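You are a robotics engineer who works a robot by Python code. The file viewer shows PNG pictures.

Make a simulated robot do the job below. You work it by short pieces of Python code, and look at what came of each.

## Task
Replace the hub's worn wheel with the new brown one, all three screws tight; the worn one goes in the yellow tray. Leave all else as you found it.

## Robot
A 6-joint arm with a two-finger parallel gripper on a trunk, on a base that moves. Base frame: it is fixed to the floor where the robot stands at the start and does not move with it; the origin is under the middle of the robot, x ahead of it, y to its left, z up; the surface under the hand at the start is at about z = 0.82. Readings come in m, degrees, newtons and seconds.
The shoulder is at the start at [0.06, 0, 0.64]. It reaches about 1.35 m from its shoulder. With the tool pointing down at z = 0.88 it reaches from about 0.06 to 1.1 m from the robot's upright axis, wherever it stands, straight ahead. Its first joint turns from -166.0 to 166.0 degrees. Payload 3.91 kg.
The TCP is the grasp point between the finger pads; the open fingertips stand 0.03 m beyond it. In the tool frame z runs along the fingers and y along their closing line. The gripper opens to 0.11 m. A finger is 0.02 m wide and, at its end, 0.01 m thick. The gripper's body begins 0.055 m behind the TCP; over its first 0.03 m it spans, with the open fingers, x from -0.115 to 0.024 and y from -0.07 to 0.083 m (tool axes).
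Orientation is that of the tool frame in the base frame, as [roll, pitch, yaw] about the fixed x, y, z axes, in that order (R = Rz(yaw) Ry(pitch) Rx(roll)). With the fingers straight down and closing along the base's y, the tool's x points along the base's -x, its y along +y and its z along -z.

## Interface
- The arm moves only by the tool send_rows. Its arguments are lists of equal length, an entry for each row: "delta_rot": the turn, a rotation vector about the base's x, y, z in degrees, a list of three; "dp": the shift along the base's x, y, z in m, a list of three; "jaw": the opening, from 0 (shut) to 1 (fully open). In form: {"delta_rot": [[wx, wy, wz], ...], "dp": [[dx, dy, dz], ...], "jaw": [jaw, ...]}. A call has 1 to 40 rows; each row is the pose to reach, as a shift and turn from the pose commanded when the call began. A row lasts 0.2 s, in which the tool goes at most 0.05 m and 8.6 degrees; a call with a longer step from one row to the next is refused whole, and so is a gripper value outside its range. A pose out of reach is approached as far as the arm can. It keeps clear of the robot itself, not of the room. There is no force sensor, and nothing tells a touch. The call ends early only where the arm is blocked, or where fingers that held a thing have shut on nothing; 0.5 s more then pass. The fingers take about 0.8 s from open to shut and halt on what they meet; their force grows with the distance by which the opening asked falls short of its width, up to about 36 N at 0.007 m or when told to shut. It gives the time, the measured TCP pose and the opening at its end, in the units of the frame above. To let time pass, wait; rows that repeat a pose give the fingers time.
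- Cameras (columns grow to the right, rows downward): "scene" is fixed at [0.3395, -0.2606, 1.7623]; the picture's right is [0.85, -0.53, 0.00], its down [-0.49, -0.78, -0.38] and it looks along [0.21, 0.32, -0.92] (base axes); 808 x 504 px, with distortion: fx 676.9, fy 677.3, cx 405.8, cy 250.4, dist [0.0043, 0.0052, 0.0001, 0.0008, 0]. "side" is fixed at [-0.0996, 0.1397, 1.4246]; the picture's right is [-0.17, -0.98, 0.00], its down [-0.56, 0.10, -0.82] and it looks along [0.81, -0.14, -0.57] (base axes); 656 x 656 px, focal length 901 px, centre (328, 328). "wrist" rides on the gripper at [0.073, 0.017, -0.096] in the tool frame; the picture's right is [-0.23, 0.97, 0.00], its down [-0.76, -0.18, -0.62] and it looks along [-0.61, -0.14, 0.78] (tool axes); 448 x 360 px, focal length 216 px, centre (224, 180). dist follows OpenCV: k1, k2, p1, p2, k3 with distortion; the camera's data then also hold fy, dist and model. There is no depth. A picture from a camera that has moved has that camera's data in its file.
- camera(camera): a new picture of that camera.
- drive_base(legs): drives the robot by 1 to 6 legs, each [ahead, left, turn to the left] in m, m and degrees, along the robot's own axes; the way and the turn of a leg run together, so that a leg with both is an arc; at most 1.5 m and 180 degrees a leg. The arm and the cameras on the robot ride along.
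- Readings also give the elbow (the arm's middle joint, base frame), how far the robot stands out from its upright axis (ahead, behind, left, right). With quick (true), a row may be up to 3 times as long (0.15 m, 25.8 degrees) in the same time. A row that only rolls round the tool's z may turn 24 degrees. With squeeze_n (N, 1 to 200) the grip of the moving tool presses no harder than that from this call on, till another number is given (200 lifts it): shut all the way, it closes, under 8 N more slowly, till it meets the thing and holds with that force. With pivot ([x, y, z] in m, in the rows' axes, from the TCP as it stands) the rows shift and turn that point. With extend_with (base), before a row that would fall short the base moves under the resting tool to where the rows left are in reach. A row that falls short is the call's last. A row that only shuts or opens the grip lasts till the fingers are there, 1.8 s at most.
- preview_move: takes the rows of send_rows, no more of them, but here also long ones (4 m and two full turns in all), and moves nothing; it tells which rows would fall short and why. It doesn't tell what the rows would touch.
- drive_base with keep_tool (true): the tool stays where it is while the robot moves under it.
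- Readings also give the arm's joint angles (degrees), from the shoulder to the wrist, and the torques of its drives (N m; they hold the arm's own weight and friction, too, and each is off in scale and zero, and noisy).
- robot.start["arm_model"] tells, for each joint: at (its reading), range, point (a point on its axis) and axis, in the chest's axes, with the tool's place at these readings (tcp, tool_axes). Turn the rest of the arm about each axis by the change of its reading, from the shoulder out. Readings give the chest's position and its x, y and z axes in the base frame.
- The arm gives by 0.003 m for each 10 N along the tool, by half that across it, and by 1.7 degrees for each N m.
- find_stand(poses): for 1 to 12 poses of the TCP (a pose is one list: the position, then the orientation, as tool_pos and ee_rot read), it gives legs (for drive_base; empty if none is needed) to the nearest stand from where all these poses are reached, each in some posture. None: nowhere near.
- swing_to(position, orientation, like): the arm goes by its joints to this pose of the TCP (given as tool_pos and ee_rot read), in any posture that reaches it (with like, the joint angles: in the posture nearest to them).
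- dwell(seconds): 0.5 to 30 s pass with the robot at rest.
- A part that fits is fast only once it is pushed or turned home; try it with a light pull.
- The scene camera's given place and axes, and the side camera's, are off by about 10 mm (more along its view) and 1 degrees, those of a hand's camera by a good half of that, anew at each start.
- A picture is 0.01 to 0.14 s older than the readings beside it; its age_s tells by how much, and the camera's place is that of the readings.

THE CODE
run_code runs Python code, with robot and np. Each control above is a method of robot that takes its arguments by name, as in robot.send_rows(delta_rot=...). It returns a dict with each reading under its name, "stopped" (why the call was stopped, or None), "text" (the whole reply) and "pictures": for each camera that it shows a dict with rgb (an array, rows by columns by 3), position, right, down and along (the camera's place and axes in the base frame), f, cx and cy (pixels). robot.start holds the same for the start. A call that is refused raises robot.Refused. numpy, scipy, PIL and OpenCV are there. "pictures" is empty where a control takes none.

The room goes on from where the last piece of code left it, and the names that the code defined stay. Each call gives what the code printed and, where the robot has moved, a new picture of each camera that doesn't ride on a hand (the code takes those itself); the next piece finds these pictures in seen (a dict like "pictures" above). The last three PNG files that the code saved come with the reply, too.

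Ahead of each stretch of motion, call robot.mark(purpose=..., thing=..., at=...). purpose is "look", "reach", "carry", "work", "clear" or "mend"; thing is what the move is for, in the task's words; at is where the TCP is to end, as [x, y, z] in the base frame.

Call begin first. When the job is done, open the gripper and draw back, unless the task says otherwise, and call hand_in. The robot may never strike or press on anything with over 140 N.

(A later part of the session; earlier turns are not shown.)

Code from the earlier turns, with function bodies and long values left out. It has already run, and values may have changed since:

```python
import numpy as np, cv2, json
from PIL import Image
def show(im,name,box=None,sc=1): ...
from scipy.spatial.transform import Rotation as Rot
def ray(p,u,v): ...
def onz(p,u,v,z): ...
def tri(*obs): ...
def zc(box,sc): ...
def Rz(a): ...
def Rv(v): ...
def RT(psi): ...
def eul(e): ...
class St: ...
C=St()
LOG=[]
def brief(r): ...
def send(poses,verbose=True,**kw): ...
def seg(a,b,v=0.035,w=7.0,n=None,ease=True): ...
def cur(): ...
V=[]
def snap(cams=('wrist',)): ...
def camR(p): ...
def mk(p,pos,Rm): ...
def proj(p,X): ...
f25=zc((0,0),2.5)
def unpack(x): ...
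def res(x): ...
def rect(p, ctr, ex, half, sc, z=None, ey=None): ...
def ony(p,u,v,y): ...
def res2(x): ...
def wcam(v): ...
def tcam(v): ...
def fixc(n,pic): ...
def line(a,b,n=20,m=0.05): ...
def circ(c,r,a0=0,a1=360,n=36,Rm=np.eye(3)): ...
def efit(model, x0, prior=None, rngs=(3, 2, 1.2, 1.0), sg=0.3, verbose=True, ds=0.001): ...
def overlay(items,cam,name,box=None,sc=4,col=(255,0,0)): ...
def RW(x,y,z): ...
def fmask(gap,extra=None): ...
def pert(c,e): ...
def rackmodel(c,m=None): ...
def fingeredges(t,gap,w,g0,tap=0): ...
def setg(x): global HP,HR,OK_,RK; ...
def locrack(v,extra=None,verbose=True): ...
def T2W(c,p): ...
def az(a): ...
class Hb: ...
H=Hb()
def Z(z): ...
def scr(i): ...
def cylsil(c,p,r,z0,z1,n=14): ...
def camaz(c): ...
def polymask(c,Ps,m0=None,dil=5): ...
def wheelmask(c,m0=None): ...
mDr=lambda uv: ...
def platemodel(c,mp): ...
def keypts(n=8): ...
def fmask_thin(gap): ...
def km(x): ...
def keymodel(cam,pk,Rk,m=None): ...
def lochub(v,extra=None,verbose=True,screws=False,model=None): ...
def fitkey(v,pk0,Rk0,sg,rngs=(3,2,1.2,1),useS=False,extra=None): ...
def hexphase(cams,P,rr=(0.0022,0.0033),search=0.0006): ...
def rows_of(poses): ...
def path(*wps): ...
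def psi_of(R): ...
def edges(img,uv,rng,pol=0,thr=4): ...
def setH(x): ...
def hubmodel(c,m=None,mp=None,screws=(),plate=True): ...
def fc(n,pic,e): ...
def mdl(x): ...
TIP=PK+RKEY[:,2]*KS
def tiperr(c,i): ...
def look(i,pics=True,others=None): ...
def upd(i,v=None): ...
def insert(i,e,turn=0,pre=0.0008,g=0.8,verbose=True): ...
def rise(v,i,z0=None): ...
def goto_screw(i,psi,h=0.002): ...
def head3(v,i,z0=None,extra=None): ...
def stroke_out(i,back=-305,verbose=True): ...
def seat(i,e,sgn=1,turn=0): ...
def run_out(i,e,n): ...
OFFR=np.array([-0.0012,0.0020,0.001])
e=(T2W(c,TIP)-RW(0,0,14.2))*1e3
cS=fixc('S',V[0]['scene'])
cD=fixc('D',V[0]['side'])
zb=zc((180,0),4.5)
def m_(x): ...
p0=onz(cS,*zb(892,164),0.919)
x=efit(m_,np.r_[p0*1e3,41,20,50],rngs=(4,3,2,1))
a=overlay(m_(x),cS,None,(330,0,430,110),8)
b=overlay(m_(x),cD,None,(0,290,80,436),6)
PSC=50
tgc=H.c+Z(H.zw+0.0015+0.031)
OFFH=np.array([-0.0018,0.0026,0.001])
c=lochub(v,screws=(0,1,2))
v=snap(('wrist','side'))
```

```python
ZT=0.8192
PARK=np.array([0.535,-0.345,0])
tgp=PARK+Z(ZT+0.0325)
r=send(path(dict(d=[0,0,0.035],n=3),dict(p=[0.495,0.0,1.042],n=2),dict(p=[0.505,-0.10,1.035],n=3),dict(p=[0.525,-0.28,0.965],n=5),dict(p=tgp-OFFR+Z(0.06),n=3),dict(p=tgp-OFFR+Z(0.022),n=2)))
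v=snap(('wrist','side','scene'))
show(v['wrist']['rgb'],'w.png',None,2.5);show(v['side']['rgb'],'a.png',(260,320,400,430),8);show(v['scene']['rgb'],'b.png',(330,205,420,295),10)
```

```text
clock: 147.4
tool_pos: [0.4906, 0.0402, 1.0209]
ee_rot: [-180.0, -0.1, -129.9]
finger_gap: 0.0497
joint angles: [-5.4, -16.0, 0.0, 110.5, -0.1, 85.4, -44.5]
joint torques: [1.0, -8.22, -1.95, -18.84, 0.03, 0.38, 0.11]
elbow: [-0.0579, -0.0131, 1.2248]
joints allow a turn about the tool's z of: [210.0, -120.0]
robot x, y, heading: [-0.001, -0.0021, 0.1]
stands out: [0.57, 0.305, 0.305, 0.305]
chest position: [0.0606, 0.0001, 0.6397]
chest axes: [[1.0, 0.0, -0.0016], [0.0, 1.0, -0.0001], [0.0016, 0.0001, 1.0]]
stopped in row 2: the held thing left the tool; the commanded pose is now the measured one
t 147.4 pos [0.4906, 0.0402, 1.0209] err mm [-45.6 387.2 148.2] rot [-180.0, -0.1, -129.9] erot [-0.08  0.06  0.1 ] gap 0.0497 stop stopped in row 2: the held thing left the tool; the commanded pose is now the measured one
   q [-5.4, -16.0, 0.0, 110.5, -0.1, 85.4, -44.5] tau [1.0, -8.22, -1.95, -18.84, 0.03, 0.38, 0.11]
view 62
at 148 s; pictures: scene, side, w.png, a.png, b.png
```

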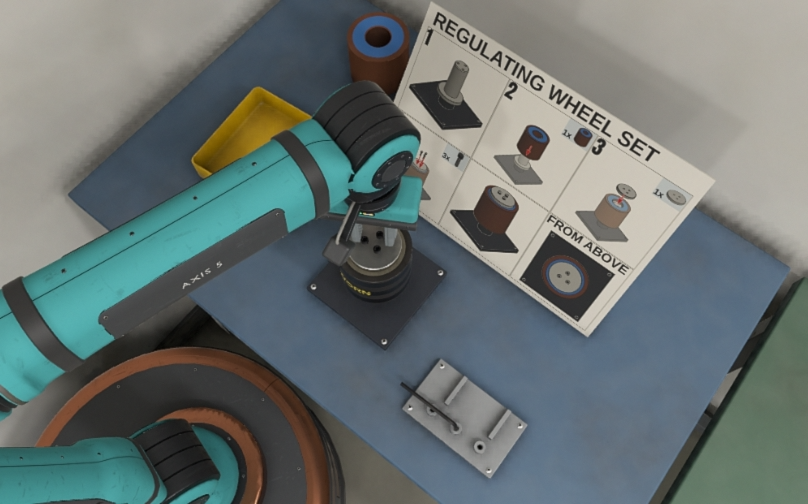

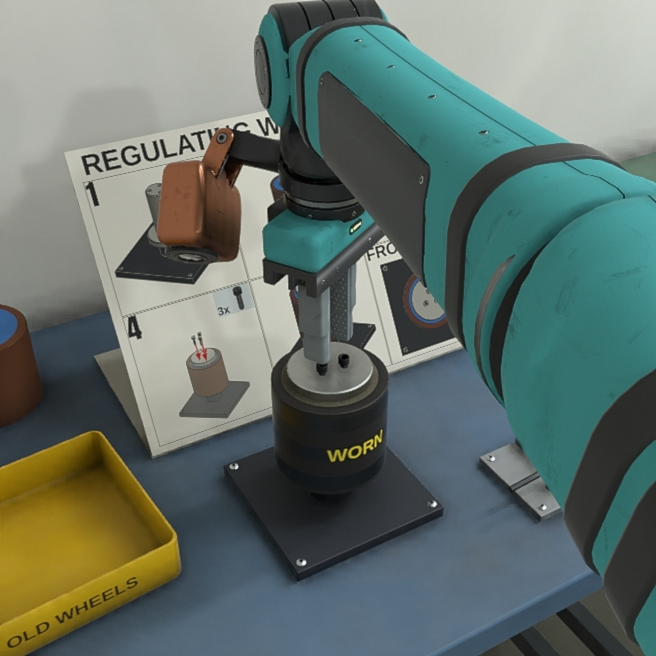

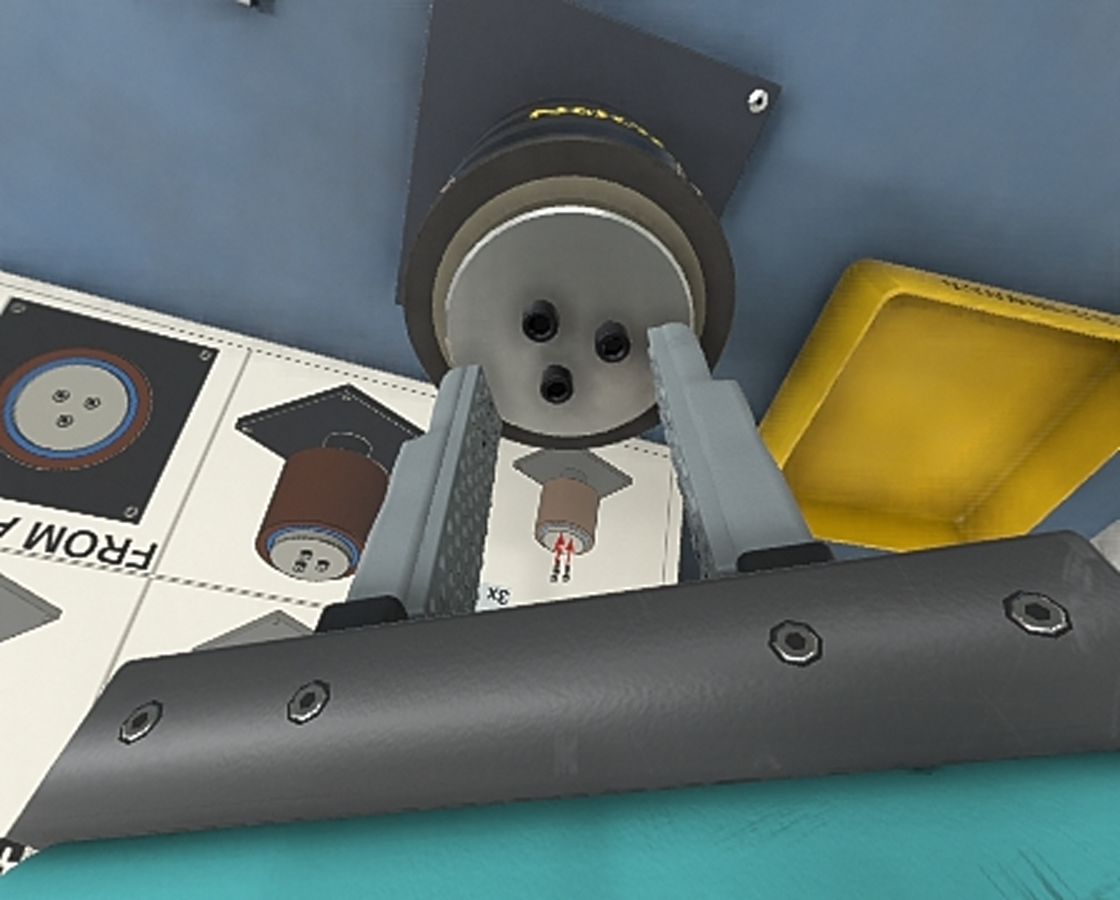

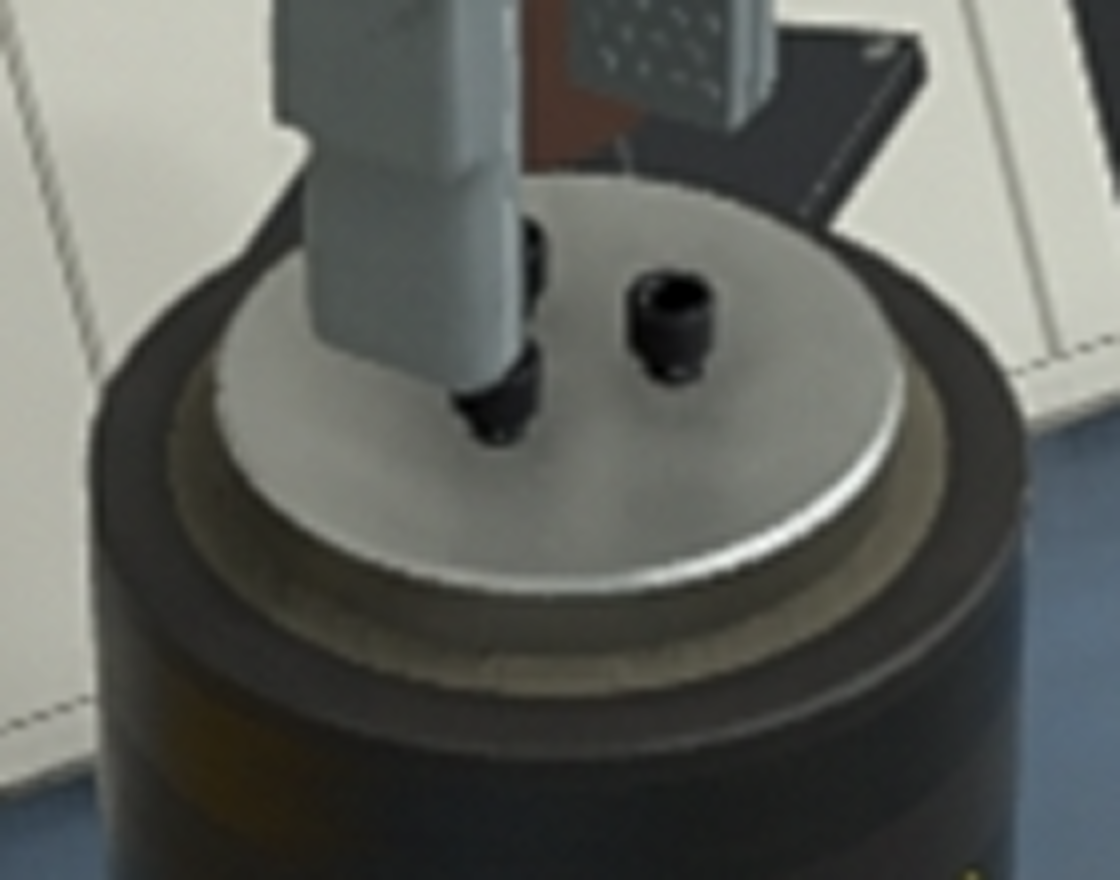

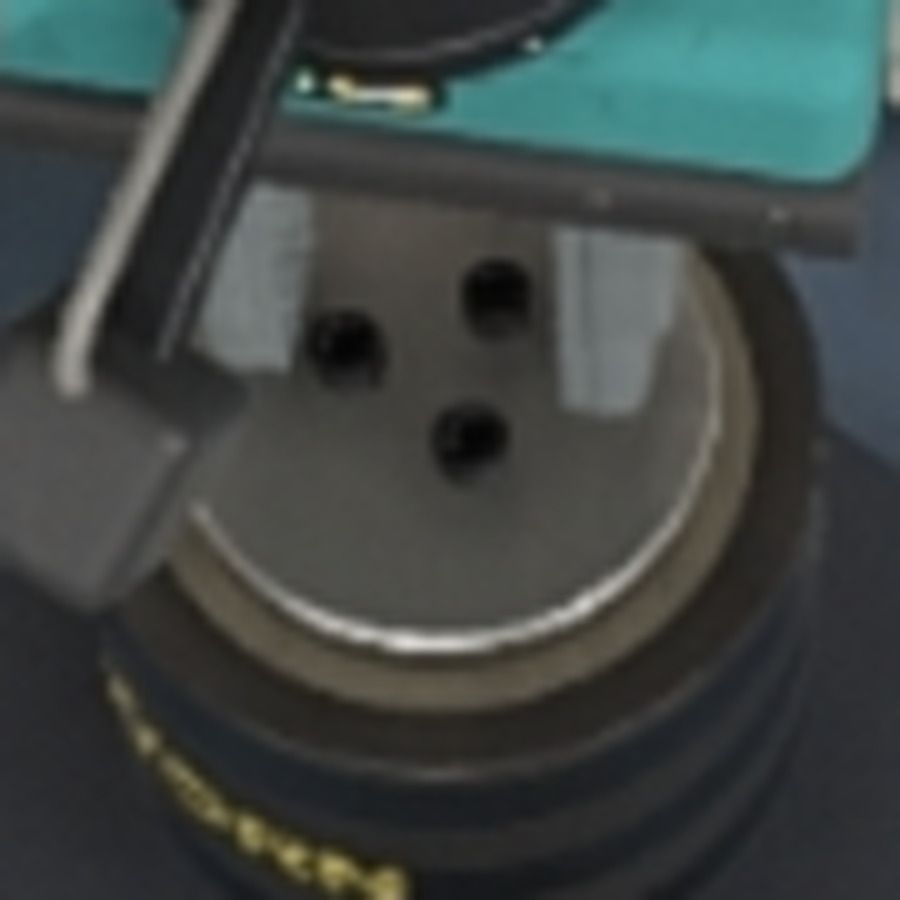

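```python
def resync():
    C.p=np.array(C.last['tool_pos']);C.R=eul(C.last['ee_rot'])
resync()
v=snap(('wrist','side','scene'));show(v['wrist']['rgb'],'w.png',(100,20,380,240),4)
def capmodel(cam,p,Rm,rs,m=None):
    it=[(cam,circ(p-Rm[:,2]*0.00085,H.rc,n=90,Rm=Rm),0,m)]
    d=(cam['position']-p)@Rm;a=np.degrees(np.arctan2(d[1],d[0]))
    for i in range(3):
        q=p+Rm@(H.rs*az(H.ph+120*i)+Z(rs[i]))
        it+=[(cam,circ(q+Rm[:,2]*H.hh,H.rh,a+95,a+275,14,Rm),0,m),(cam,circ(q,H.rh,a-80,a+90,14,Rm),0,m)]
    return it
def wheelonly(c,m,mp): return hubmodel(c,m,mp)[1:]+rackmodel(c,mp)
for k,z0,r0 in((59,0,4),(60,0,4),(61,6.5,0),(62,0,4)):
    v=V[k];c=lochub(v,model=wheelonly);cd=fixc('D',v['side']);m=fmask(v['gap']);md=polymask(cd,[T2W(c,P) for P in fmask_thin(v['gap'])[2:]],dil=7)
    def m_(x):
        p=H.c+Z(H.zt)+x[:3]*1e-3;Rm=Rv(x[3:6]);return capmodel(c,p,Rm,x[6:]*1e-3,m)+capmodel(cd,p,Rm,x[6:]*1e-3,md)
    x=efit(m_,[0,0,z0,0,0,0,r0,r0,r0],verbose=False);print(k,'cap',x.round(2),'in tool',((H.c+Z(H.zt)+x[:3]*1e-3-c['pt'])@c['Rt']*1e3).round(2))
Image.fromarray(np.hstack([cv2.resize(V[k]['wrist']['rgb'][80:215,140:330],None,fx=4,fy=4,interpolation=cv2.INTER_CUBIC) for k in(60,61)])).save('a.png')
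```

```text
view 63
vis-read [-0.5   1.1   0.2  -0.04 -0.05  0.05] true-cmd [-2.15  2.06  0.81] [-0.    0.17  0.05]
59 cap [-0.05 -0.03  0.06 -0.22 -0.07 -0.46  3.47  3.38  3.76] in tool [-0.66  0.02 38.04]
vis-read [-0.2  -0.08  0.59 -0.02 -0.02  0.01] true-cmd [-2.23  2.6   1.2 ] [-0.27  0.01  0.  ]
60 cap [-0.09  0.19  0.01 -0.14  0.01 -1.26  3.38  2.95  4.04] in tool [-0.01 -0.17 21.99]
vis-read [ 0.29  0.85 -0.   -0.11 -0.08  0.02] true-cmd [-1.59  2.86  0.94] [-0.2  -0.02 -0.07]
61 cap [ 0.46  0.75  6.91 -0.1  -0.29 -0.36 -0.26 -0.1  -0.12] in tool [-0.16  0.07 22.33]
vis-read [-0.19  1.02 -0.46 -0.01 -0.06  0.01] true-cmd [-45.36 387.75 147.16] [-0.15 -0.07  0.03]
62 cap [ 0.08 -0.05  0.06 -0.26 -0.2  -0.64  3.6   4.16  3.87] in tool [ 1.2   0.14 50.49]
at 149 s; pictures: w.png, a.png
```

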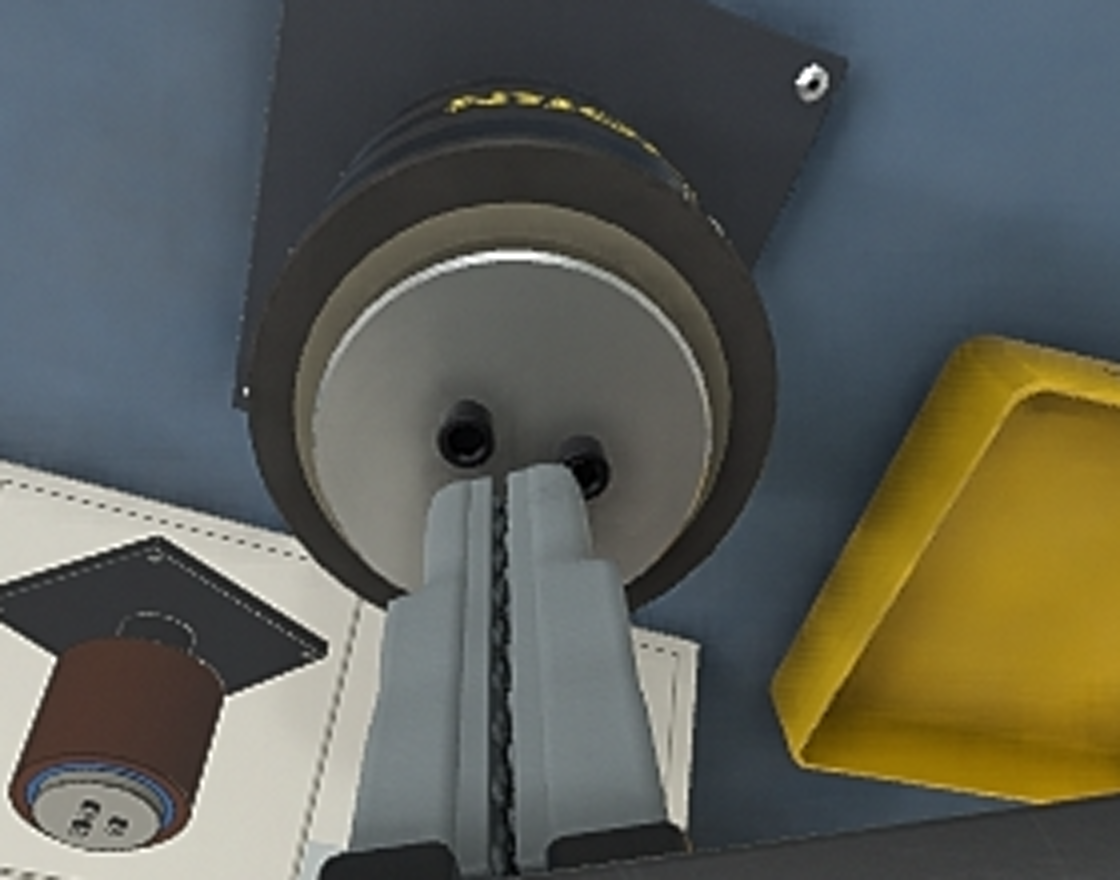

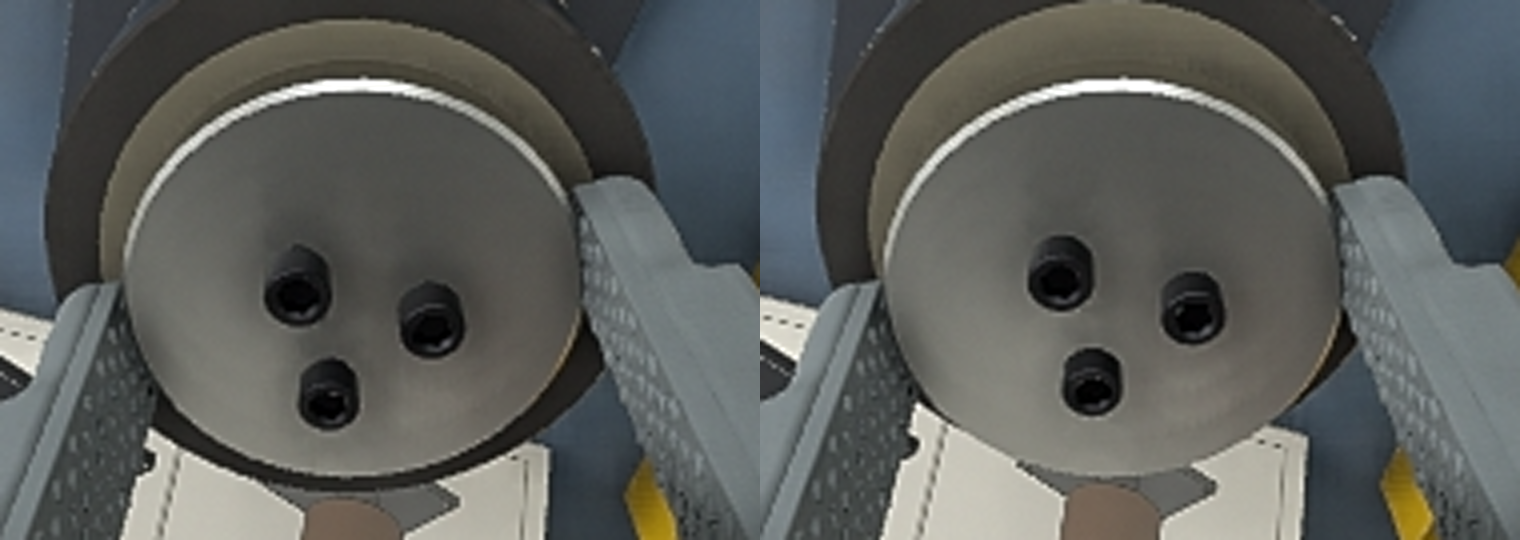

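```python
def send(poses,verbose=True,**kw):
    for i in range(0,len(poses),40):
        ch=poses[i:i+40]
        r=robot.send_rows(**rows_of(ch),**kw)
        C.p,C.R,C.j=np.array(ch[-1][0]),np.array(ch[-1][1]),ch[-1][2]; C.last=r
        LOG.append((C.p.copy(),C.R.copy(),{k:v for k,v in r.items() if k!='pictures'}))
        if r['stopped']:
            print(r['text']); resync(); break
    if verbose: brief(r)
    return r
robot.mark(purpose='mend',thing='cap with its loosened screws',at=list(tgc))
c=V[62]['c'];d=tgc-c['pt'];print(d)
r=send(path(dict(j=0.82,n=1),dict(d=d+Z(0.003),R=RT(PSC),n=2)),squeeze_n=200)
v=snap(('wrist','side'));c=lochub(v,screws=());e=(c['pt']-tgc)*1e3;print(e)
if np.abs(e[:2]).max()<3:
    r=send(path(dict(d=np.r_[-0.7*e[:2],-e[2]-1.0]*1e-3,j=0.72,n=1),dict(j=0,n=1)))
    v=snap(('wrist','side'));c=lochub(v,screws=());print((c['pt']-tgc)*1e3)
def capfit(v,z0,r0):
    c=v['c'];cd=fixc('D',v['side']);m=fmask(v['gap']);md=polymask(cd,[T2W(c,P) for P in fmask_thin(v['gap'])[2:]],dil=7)
    def m_(x):
        p=H.c+Z(H.zt)+x[:3]*1e-3;Rm=Rv(x[3:6]);return capmodel(c,p,Rm,x[6:]*1e-3,m)+capmodel(cd,p,Rm,x[6:]*1e-3,md)
    x=efit(m_,[0,0,z0,0,0,0,r0,r0,r0],verbose=False);print('  cap',x.round(2),'in tool',((H.c+Z(H.zt)+x[:3]*1e-3-c['pt'])@c['Rt']*1e3).round(2));return x
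z0=c['pt'][2];t0=r['joint torques'][3]
for dz in (0.007,0.003,0.003,0.004):
    r=send(path(dict(d=Z(dz),n=2 if dz>0.005 else 1)))
    v=snap(('wrist','side'));c=lochub(v,model=wheelonly);x=capfit(v,(c['pt'][2]-z0)*1e3,0)
    if r['stopped'] or r['joint torques'][3]<-23: break
show(v['wrist']['rgb'],'w.png',(100,20,380,240),4);show(v['side']['rgb'],'a.png',(260,290,440,430),6)
```

```text
[-0.0009 -0.0009 -0.0283]
t 150.4 pos [0.4891, 0.0386, 0.9965] err mm [-0.6 -0.7  0.9] rot [-180.0, 0.1, -130.1] erot [ 0.08 -0.06 -0.1 ] gap 0.0902 stop None
   q [-5.1, -16.0, 0.0, 113.0, 0.2, 82.9, -44.8] tau [0.2, -8.84, -1.88, -19.38, 0.02, 0.25, 0.18]
view 64
vis-read [ 0.19  1.2  -0.68 -0.04 -0.04  0.04] true-cmd [-0.2   0.49  0.16] [ 0.11 -0.06 -0.02]
[-0.4394 -0.0644  4.2004]
t 151.4 pos [0.49, 0.0391, 0.9923] err mm [-0.  -0.2  1.9] rot [179.8, 0.0, -129.9] erot [0.13 0.15 0.1 ] gap 0.0709 stop None
   q [-5.1, -15.9, 0.0, 113.3, 0.1, 82.7, -44.9] tau [0.65, -4.0, -1.96, -15.93, -0.28, -0.69, 0.14]
view 65
vis-read [-0.59  0.49 -0.22 -0.03 -0.08  0.03] true-cmd [-0.44  0.22  2.34] [0.07 0.02 0.12]
[-0.3669 -0.2908  1.1736]
t 152.3 pos [0.49, 0.0382, 0.9949] err mm [-0.  -1.1 -2.5] rot [179.9, 0.1, -129.9] erot [0.14 0.01 0.1 ] gap 0.0708 stop None
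   q [-5.1, -16.0, 0.0, 113.0, 0.1, 82.9, -44.9] tau [0.44, -10.46, -2.08, -21.41, -0.12, 0.34, 0.2]
view 66
vis-read [-0.06  1.47  0.   -0.03 -0.03  0.03] true-cmd [-0.15  0.09 -2.12] [ 0.07 -0.06  0.12]
  cap [-0.02 -0.08  2.87 -0.74 -0.06 -0.91  0.76  1.03  0.96] in tool [-0.27  0.17 23.15]
t 152.9 pos [0.4904, 0.0393, 0.9989] err mm [ 0.4 -0.  -1.5] rot [179.9, 0.1, -129.9] erot [0.14 0.01 0.1 ] gap 0.0708 stop None
   q [-5.2, -16.0, 0.0, 112.7, 0.1, 83.3, -44.8] tau [0.96, -10.0, -2.09, -21.5, -0.03, 0.34, 0.11]
view 67
vis-read [-0.71  1.27 -0.5  -0.07 -0.06  0.03] true-cmd [ 0.8   0.86 -1.34] [ 0.01 -0.07  0.09]
  cap [ 1.18  0.56  6.07  0.04 -0.28 -0.51 -0.51 -0.45 -0.22] in tool [-0.34 -0.09 23.73]
t 153.7 pos [0.4901, 0.0397, 1.0024] err mm [ 0.1  0.4 -1. ] rot [179.9, 0.1, -129.9] erot [0.14 0.01 0.1 ] gap 0.0708 stop None
   q [-5.3, -16.0, 0.0, 112.2, 0.1, 83.6, -44.8] tau [0.42, -10.16, -1.96, -21.49, -0.07, 0.35, 0.15]
view 68
vis-read [ 0.46  0.42 -0.14 -0.06 -0.01  0.03] true-cmd [ 0.53  1.18 -0.93] [ 0.09 -0.06  0.12]
  cap [ 0.75  0.79 10.06 -0.31  0.1  -0.54 -0.61 -0.64 -0.4 ] in tool [-0.14 -0.03 23.14]
t 154.1 pos [0.4905, 0.0391, 1.0058] err mm [ 0.5 -0.2 -1.6] rot [179.9, 0.1, -129.9] erot [0.14 0.01 0.1 ] gap 0.0708 stop None
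   q [-5.2, -16.0, 0.0, 112.0, 0.1, 83.9, -44.8] tau [0.93, -10.24, -2.11, -21.54, -0.04, 0.41, 0.11]
view 69
vis-read [-0.27  0.51  0.11 -0.05 -0.09  0.02] true-cmd [ 0.23  1.04 -2.02] [ 0.06 -0.1   0.09]
  cap [ 0.46  0.64 12.95 -0.25  0.09 -0.53 -0.57 -0.65 -0.33] in tool [-0.14 -0.04 23.17]
at 154 s; pictures: scene, side, w.png, a.png
```

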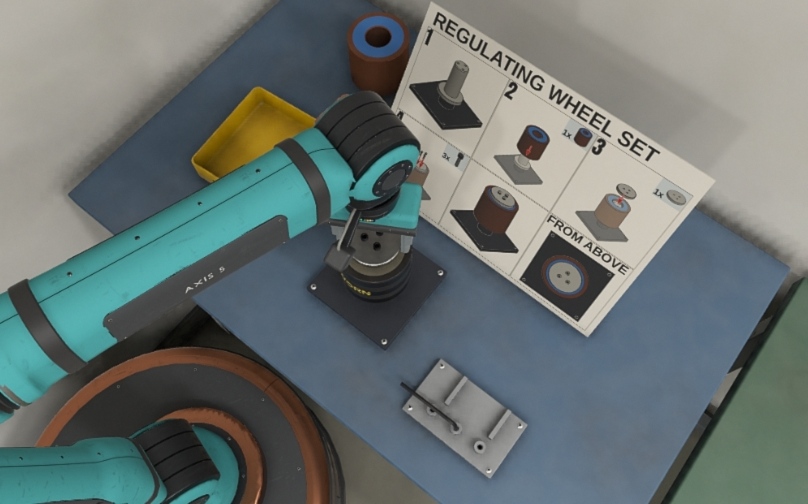

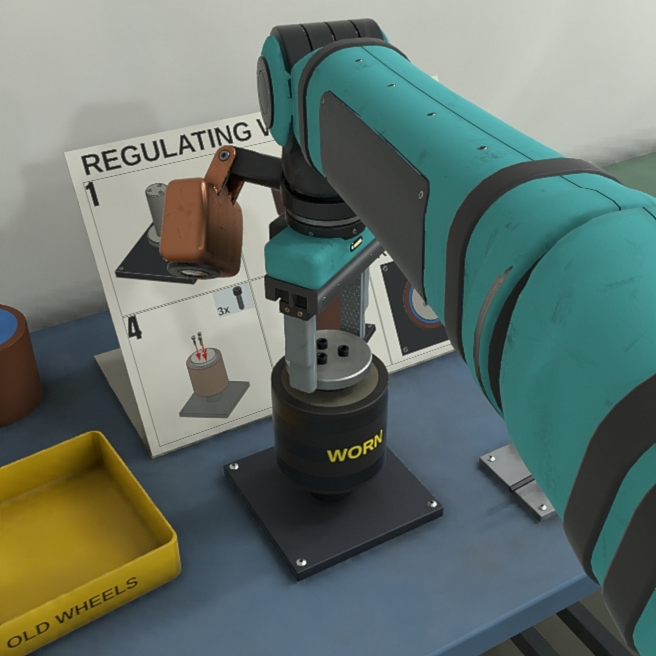

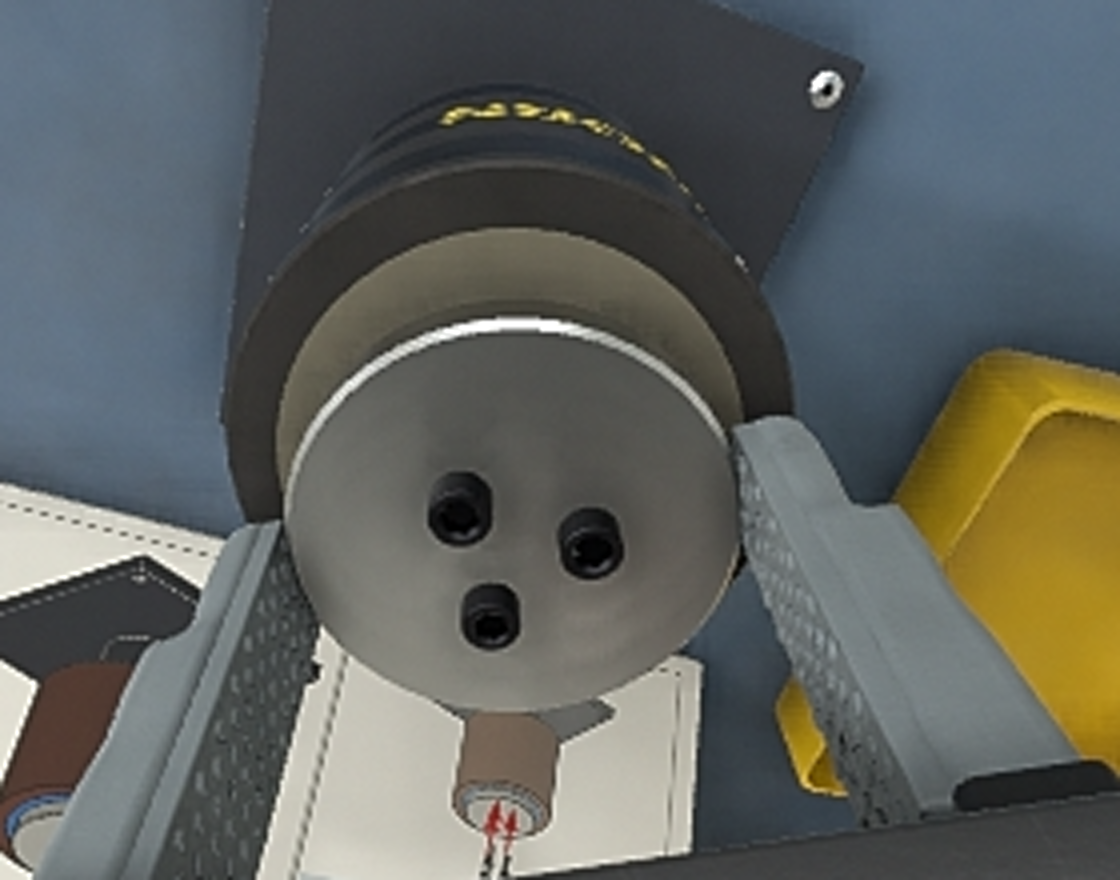

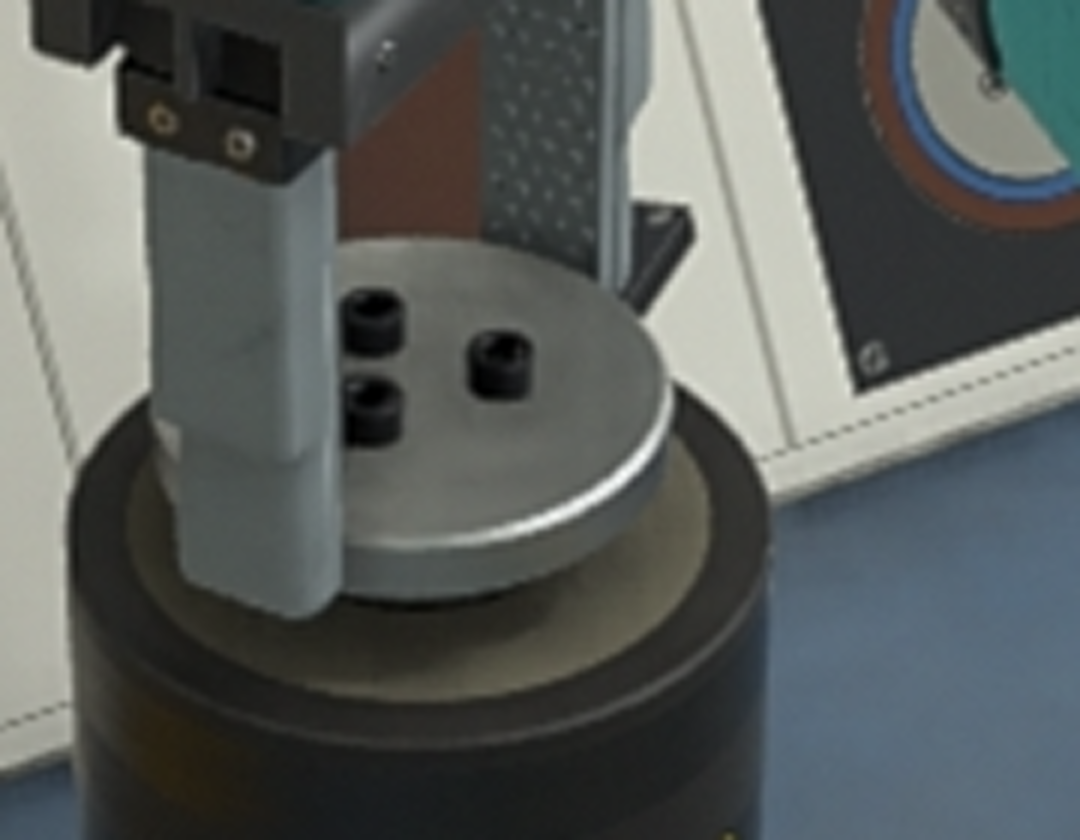

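```python
for dz in (0.004,0.005,0.006):
    r=send(path(dict(d=Z(dz),n=2)))
    v=snap(('wrist','side'));c=lochub(v,model=wheelonly);x=capfit(v,(c['pt'][2]-z0)*1e3,0)
    if r['stopped'] or r['joint torques'][3]<-23: break
show(v['wrist']['rgb'],'w.png',(100,20,380,240),4);show(v['side']['rgb'],'a.png',(260,290,440,430),6)
```

```text
t 154.8 pos [0.4922, 0.0398, 1.0097] err mm [ 2.2  0.5 -1.7] rot [179.9, 0.1, -129.9] erot [0.14 0.01 0.1 ] gap 0.0708 stop None
   q [-5.2, -15.9, 0.0, 111.5, 0.1, 84.4, -44.8] tau [0.58, -10.4, -1.87, -21.6, -0.13, 0.36, 0.2]
view 70
vis-read [-1.42  0.24 -0.33 -0.07 -0.    0.03] true-cmd [ 1.05  0.71 -1.77] [ 0.08 -0.05  0.12]
  cap [ 1.47  0.46 16.59  0.12 -0.26 -0.48 -0.55 -0.5  -0.24] in tool [-0.39 -0.1  23.77]
t 155.6 pos [0.4912, 0.0402, 1.0141] err mm [ 1.2  0.9 -2.3] rot [179.9, 0.1, -129.9] erot [0.14 0.01 0.1 ] gap 0.0708 stop None
   q [-5.1, -16.0, 0.0, 111.0, 0.1, 85.0, -44.9] tau [1.14, -10.93, -1.87, -21.6, -0.07, 0.37, 0.14]
view 71
vis-read [-0.69  0.15  0.01 -0.08  0.01  0.03] true-cmd [ 0.04  0.38 -1.54] [ 0.06 -0.03  0.07]
  cap [ 0.38  0.1  22.13 -0.11  0.04 -0.48 -0.55 -0.6  -0.37] in tool [-0.32 -0.07 23.46]
t 156.3 pos [0.491, 0.0407, 1.0214] err mm [ 1.   1.4 -1. ] rot [179.9, 0.1, -129.9] erot [0.14 0.01 0.1 ] gap 0.0708 stop None
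   q [-5.3, -16.0, 0.0, 110.3, 0.1, 85.6, -44.7] tau [1.14, -11.22, -1.94, -21.27, -0.01, 0.42, 0.13]
view 72
vis-read [-0.72  0.86 -0.34 -0.05 -0.04  0.03] true-cmd [ 0.06  1.18 -1.23] [ 0.06 -0.03  0.11]
  cap [ 0.27  0.82 28.85 -0.53  0.31 -0.57 -0.61 -0.75 -0.45] in tool [-0.17 -0.02 23.05]
at 156 s; pictures: scene, side, w.png, a.png
```

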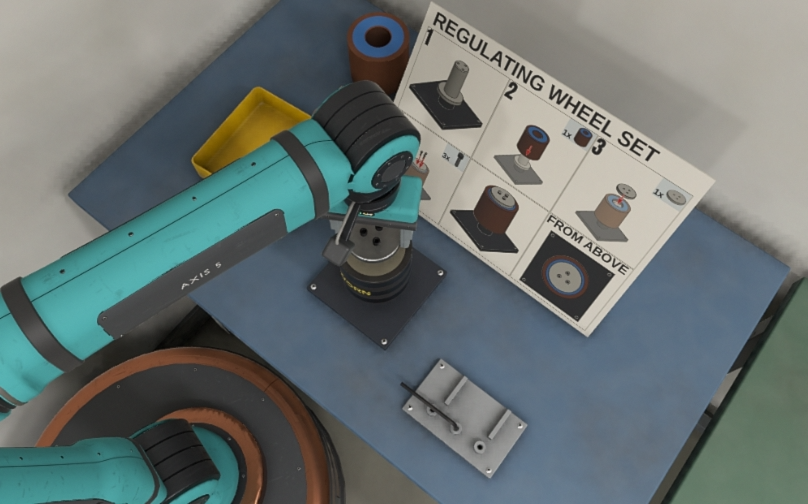

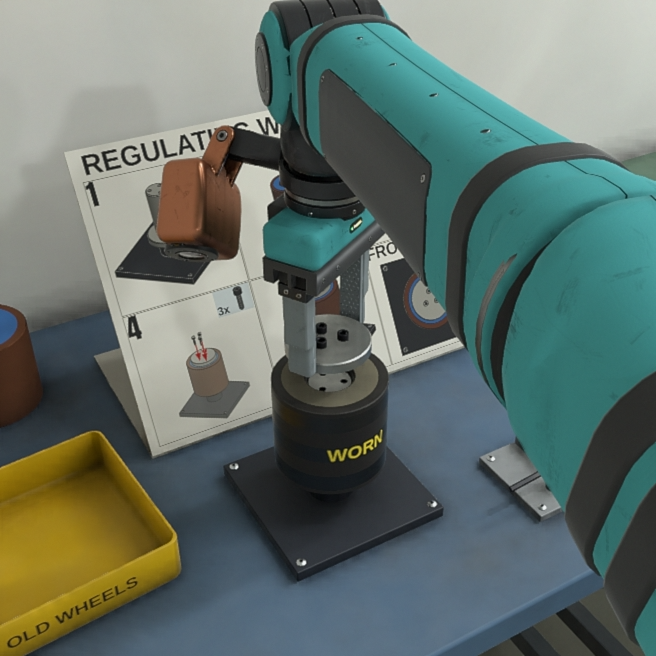

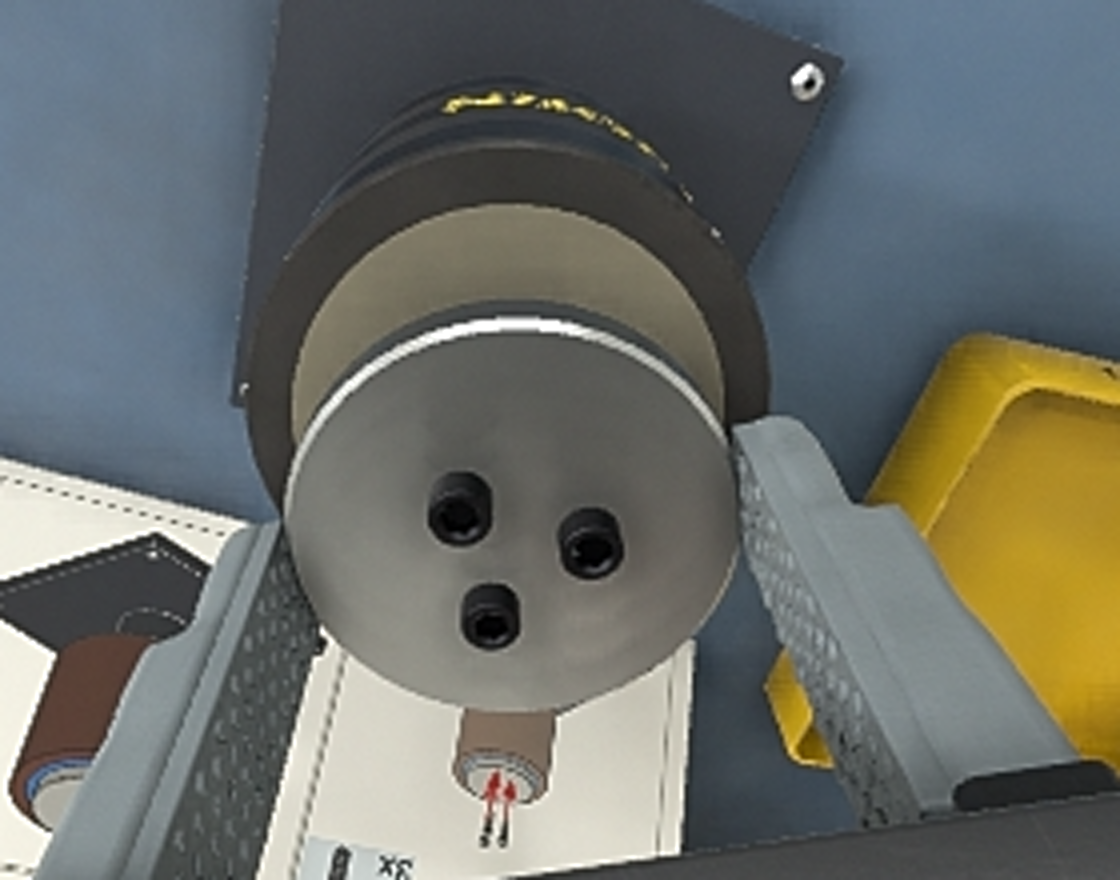

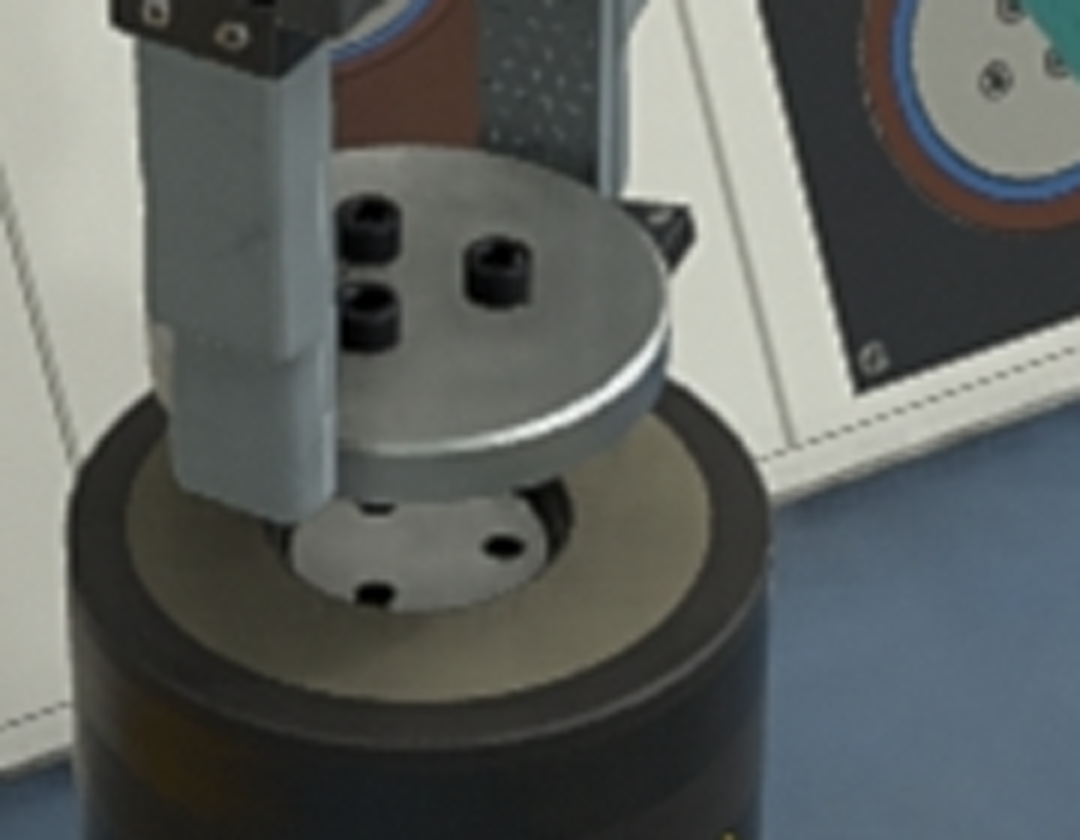

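```python
from scipy.interpolate import PchipInterpolator
def flow(wps,v=0.03,acc=0.008,w=8.0):
    # wps: list of (p,psi,jaw); smooth path with eased speed, tool kept vertical
    ps0=psi_of(C.R);tilt=Rot.from_matrix(C.R@RT(ps0).T).as_rotvec(degrees=True)
    A=np.array([np.r_[C.p,ps0,C.j]]+[np.r_[p,ps,j] for p,ps,j in wps])
    dl=lambda A:np.maximum(np.linalg.norm(np.diff(A[:,:3],axis=0),axis=1),np.abs(np.diff(A[:,3]))*v/w)+1e-6
    u=np.r_[0,np.cumsum(dl(A))];B=PchipInterpolator(u,A)(np.linspace(0,u[-1],600));sl=np.r_[0,np.cumsum(dl(B))]
    for n in range(1,200):
        k=np.arange(n);sp=np.minimum(v,np.minimum((k+.6)*acc,(n-k-.4)*acc))
        if sp.sum()>=sl[-1]:break
    ss=np.cumsum(sp)/sp.sum()*sl[-1];Q=np.array([np.interp(ss,sl,B[:,i]) for i in range(5)]).T
    return [(q[:3],Rv(tilt*(1-t/sl[-1]))@RT(q[3]),q[4]) for q,t in zip(Q,ss)]
OFFH=np.array([0,0.0006,0.0003]);OFFR=np.array([0.0006,0,0.0])
tgp=PARK+Z(ZT+0.0335)
P_=flow([([0.492,0.0,1.025],50,0),([0.505,-0.085,1.015],50,0),([0.525,-0.24,0.945],50,0),(tgp+[0,0.01,0.05],50,0),(tgp+Z(0.022),50,0)],v=0.024,acc=0.005);print(len(P_))
robot.mark(purpose='carry',thing='cap with its loosened screws',at=list(tgp))
r=send(P_)
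v=snap(('wrist','side','scene'))
show(v['wrist']['rgb'],'w.png',None,2.5);show(v['side']['rgb'],'a.png',(260,320,400,430),8);show(v['scene']['rgb'],'b.png',(330,205,420,295),10)
```

```text
23
t 162.1 pos [0.5351, -0.3464, 0.8746] err mm [ 0.1 -1.4 -0.1] rot [179.9, 0.1, -129.9] erot [0.14 0.01 0.1 ] gap 0.0708 stop None
   q [36.2, 0.9, 0.0, 109.8, 0.2, 69.3, -86.2] tau [0.35, -28.34, -2.04, -20.08, -0.02, 0.39, 0.13]
view 73
at 162 s; pictures: scene, side, w.png, a.png, b.png
```

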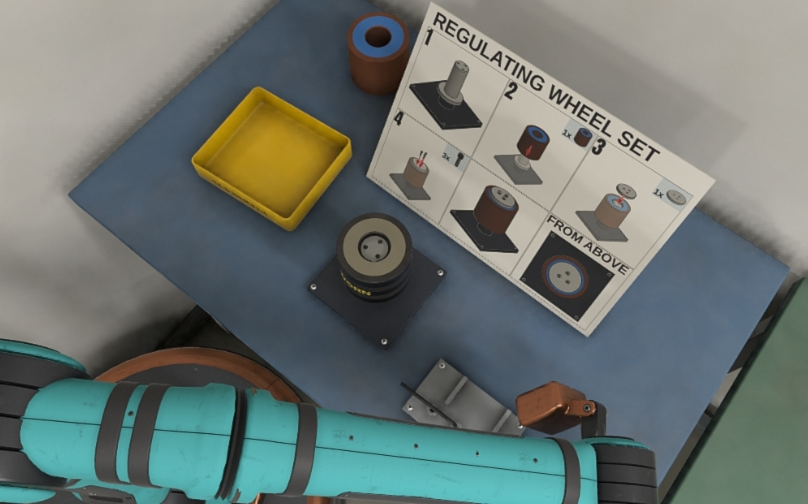

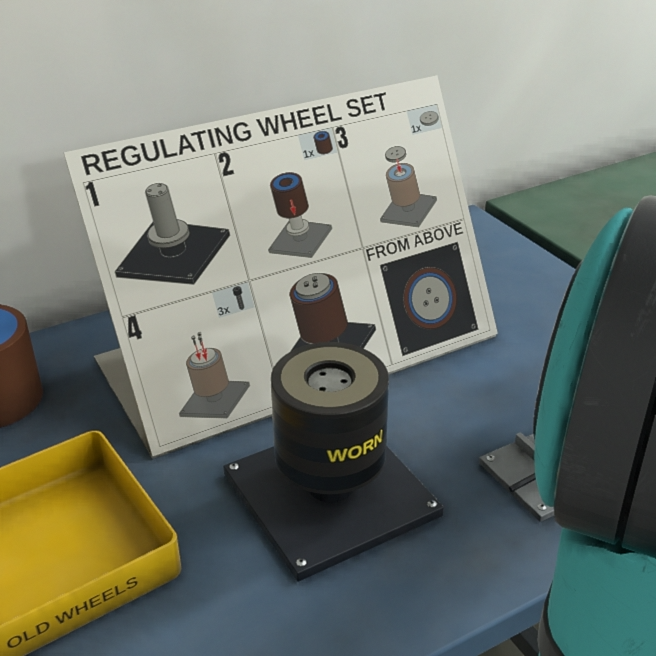

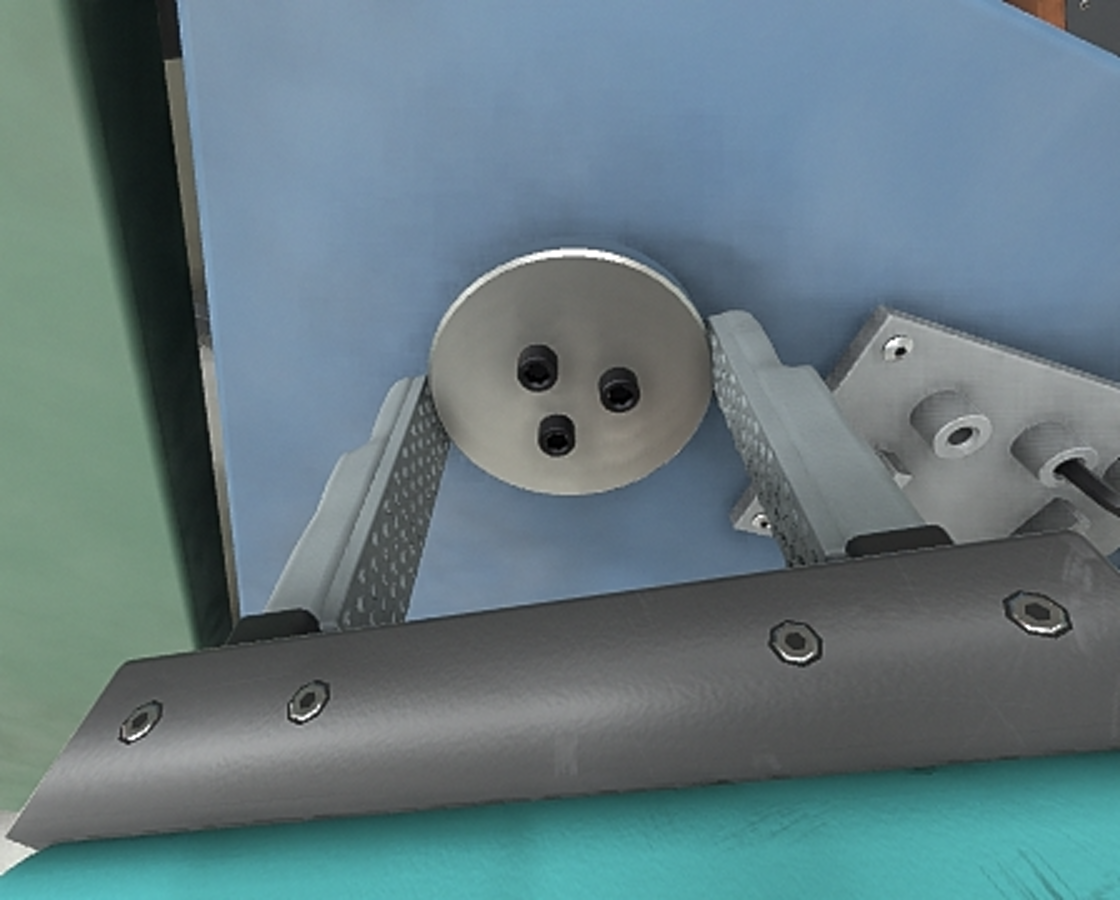

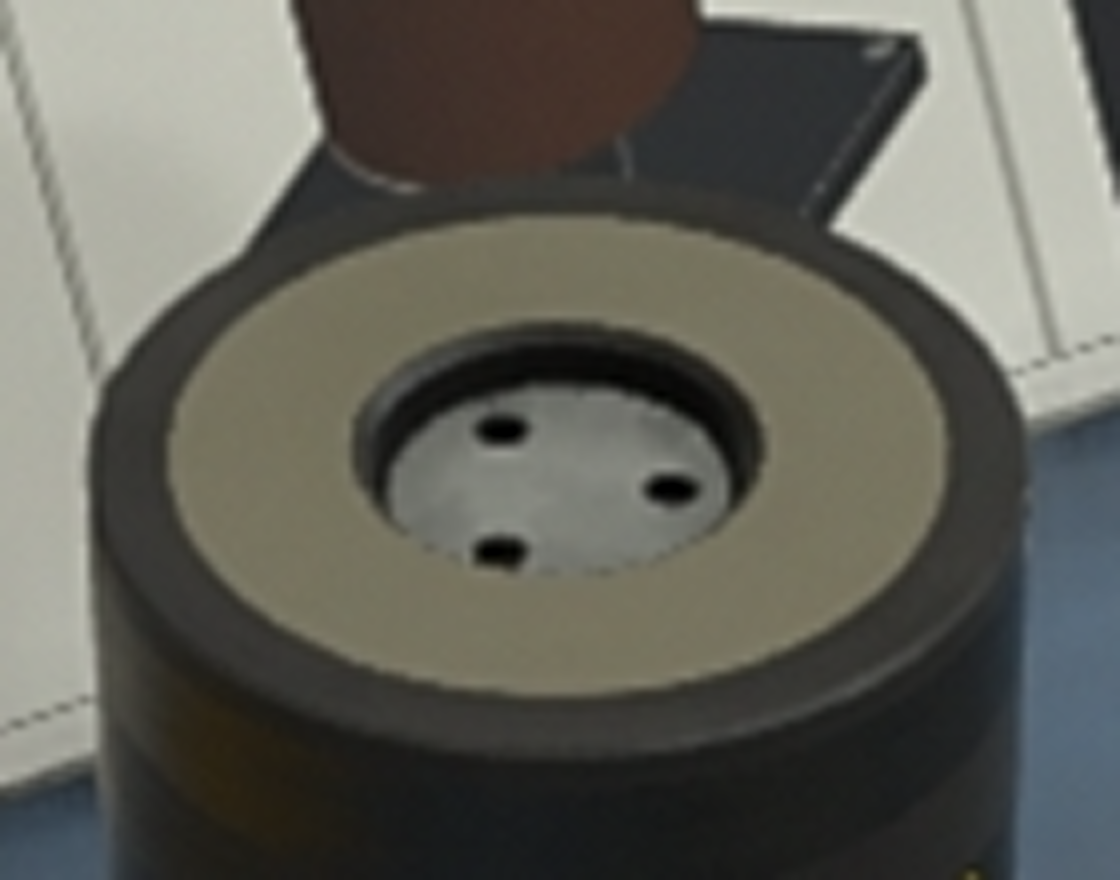

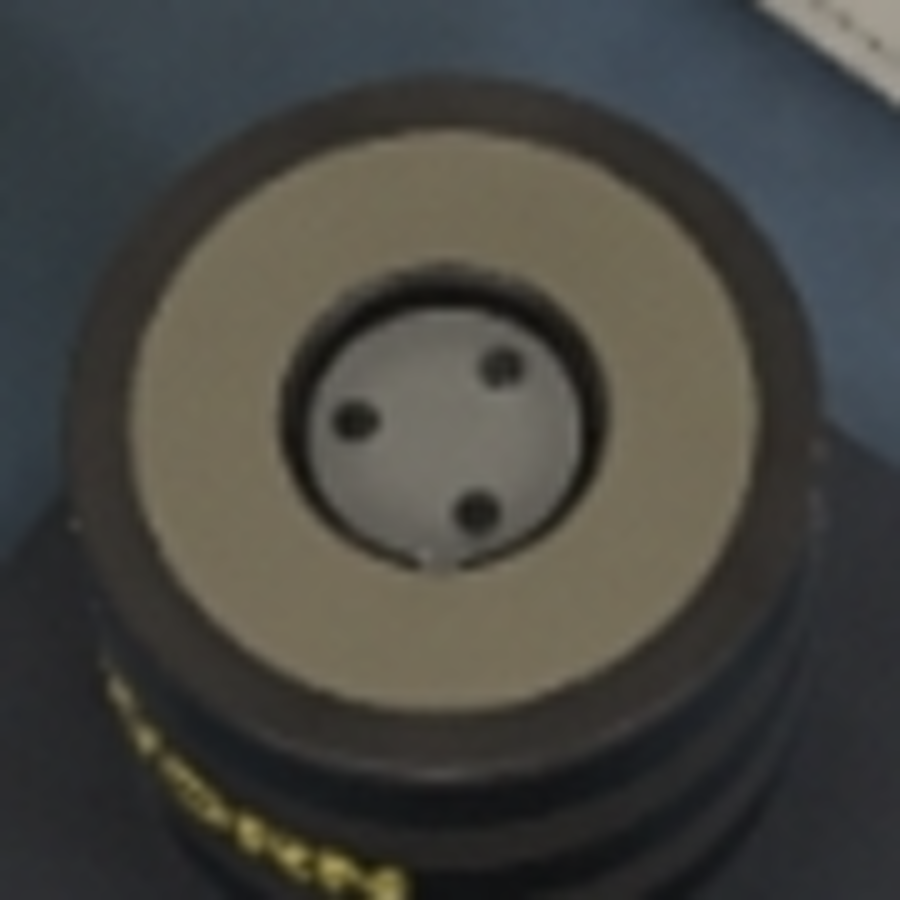

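```python
def capT(v,p0,r0,yaw0=0):
    c=v['c'];m=fmask(v['gap'])
    def m_(x): return capmodel(c,p0+x[:3]*1e-3,Rz(x[3]),x[4:]*1e-3,m)
    x=efit(m_,[0,0,0,yaw0,r0,r0,r0],verbose=False,rngs=(4,3,2,1));p=p0+x[:3]*1e-3
    print('  cap',p,x[3:].round(2),'in tool',((p-c['pt'])@c['Rt']*1e3).round(2));v['its']=m_(x);return p,x
c=locrack(v);capT(v,T2W(c,[0,0,.0232]),0)
r=send(path(dict(d=Z(-0.017),n=4)))
v=snap();c=locrack(v);p,x=capT(v,T2W(c,[0,0,.0232]),5)
overlay(v['its'],c,'w.png',(140,70,320,230),6);
```

```text
n 93 med px 0.126
vis-read [ 0.3687  0.1151 -0.8332 -0.0305  0.0161 -0.0599] true-cmd [ 0.2805 -0.89   -0.0704] [ 0.0804  0.009  -0.0151]
  cap [ 0.5357 -0.3455  0.8508] [-0.6  -0.58 -0.7  -0.46] in tool [-0.54 -0.09 23.79]
t 163.3 pos [0.535, -0.3439, 0.8565] err mm [ 0.   1.1 -1.2] rot [179.8, 0.1, -129.9] erot [0.21 0.09 0.1 ] gap 0.0708 stop None
   q [36.1, 1.4, 0.0, 111.2, 0.2, 67.4, -86.2] tau [0.11, -27.74, -1.9, -19.58, -0.01, 0.3, 0.21]
view 74
n 66 med px 0.118
vis-read [ 0.471  -1.1331 -0.8043  0.0053  0.0178 -0.0031] true-cmd [ 0.4372 -0.1992 -1.1787] [0.2153 0.0596 0.0538]
  cap [ 0.5362 -0.3452  0.8329] [-1.14  5.45  5.47  6.02] in tool [-0.47 -0.66 23.6 ]
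at 163 s; pictures: scene, side, w.png
```

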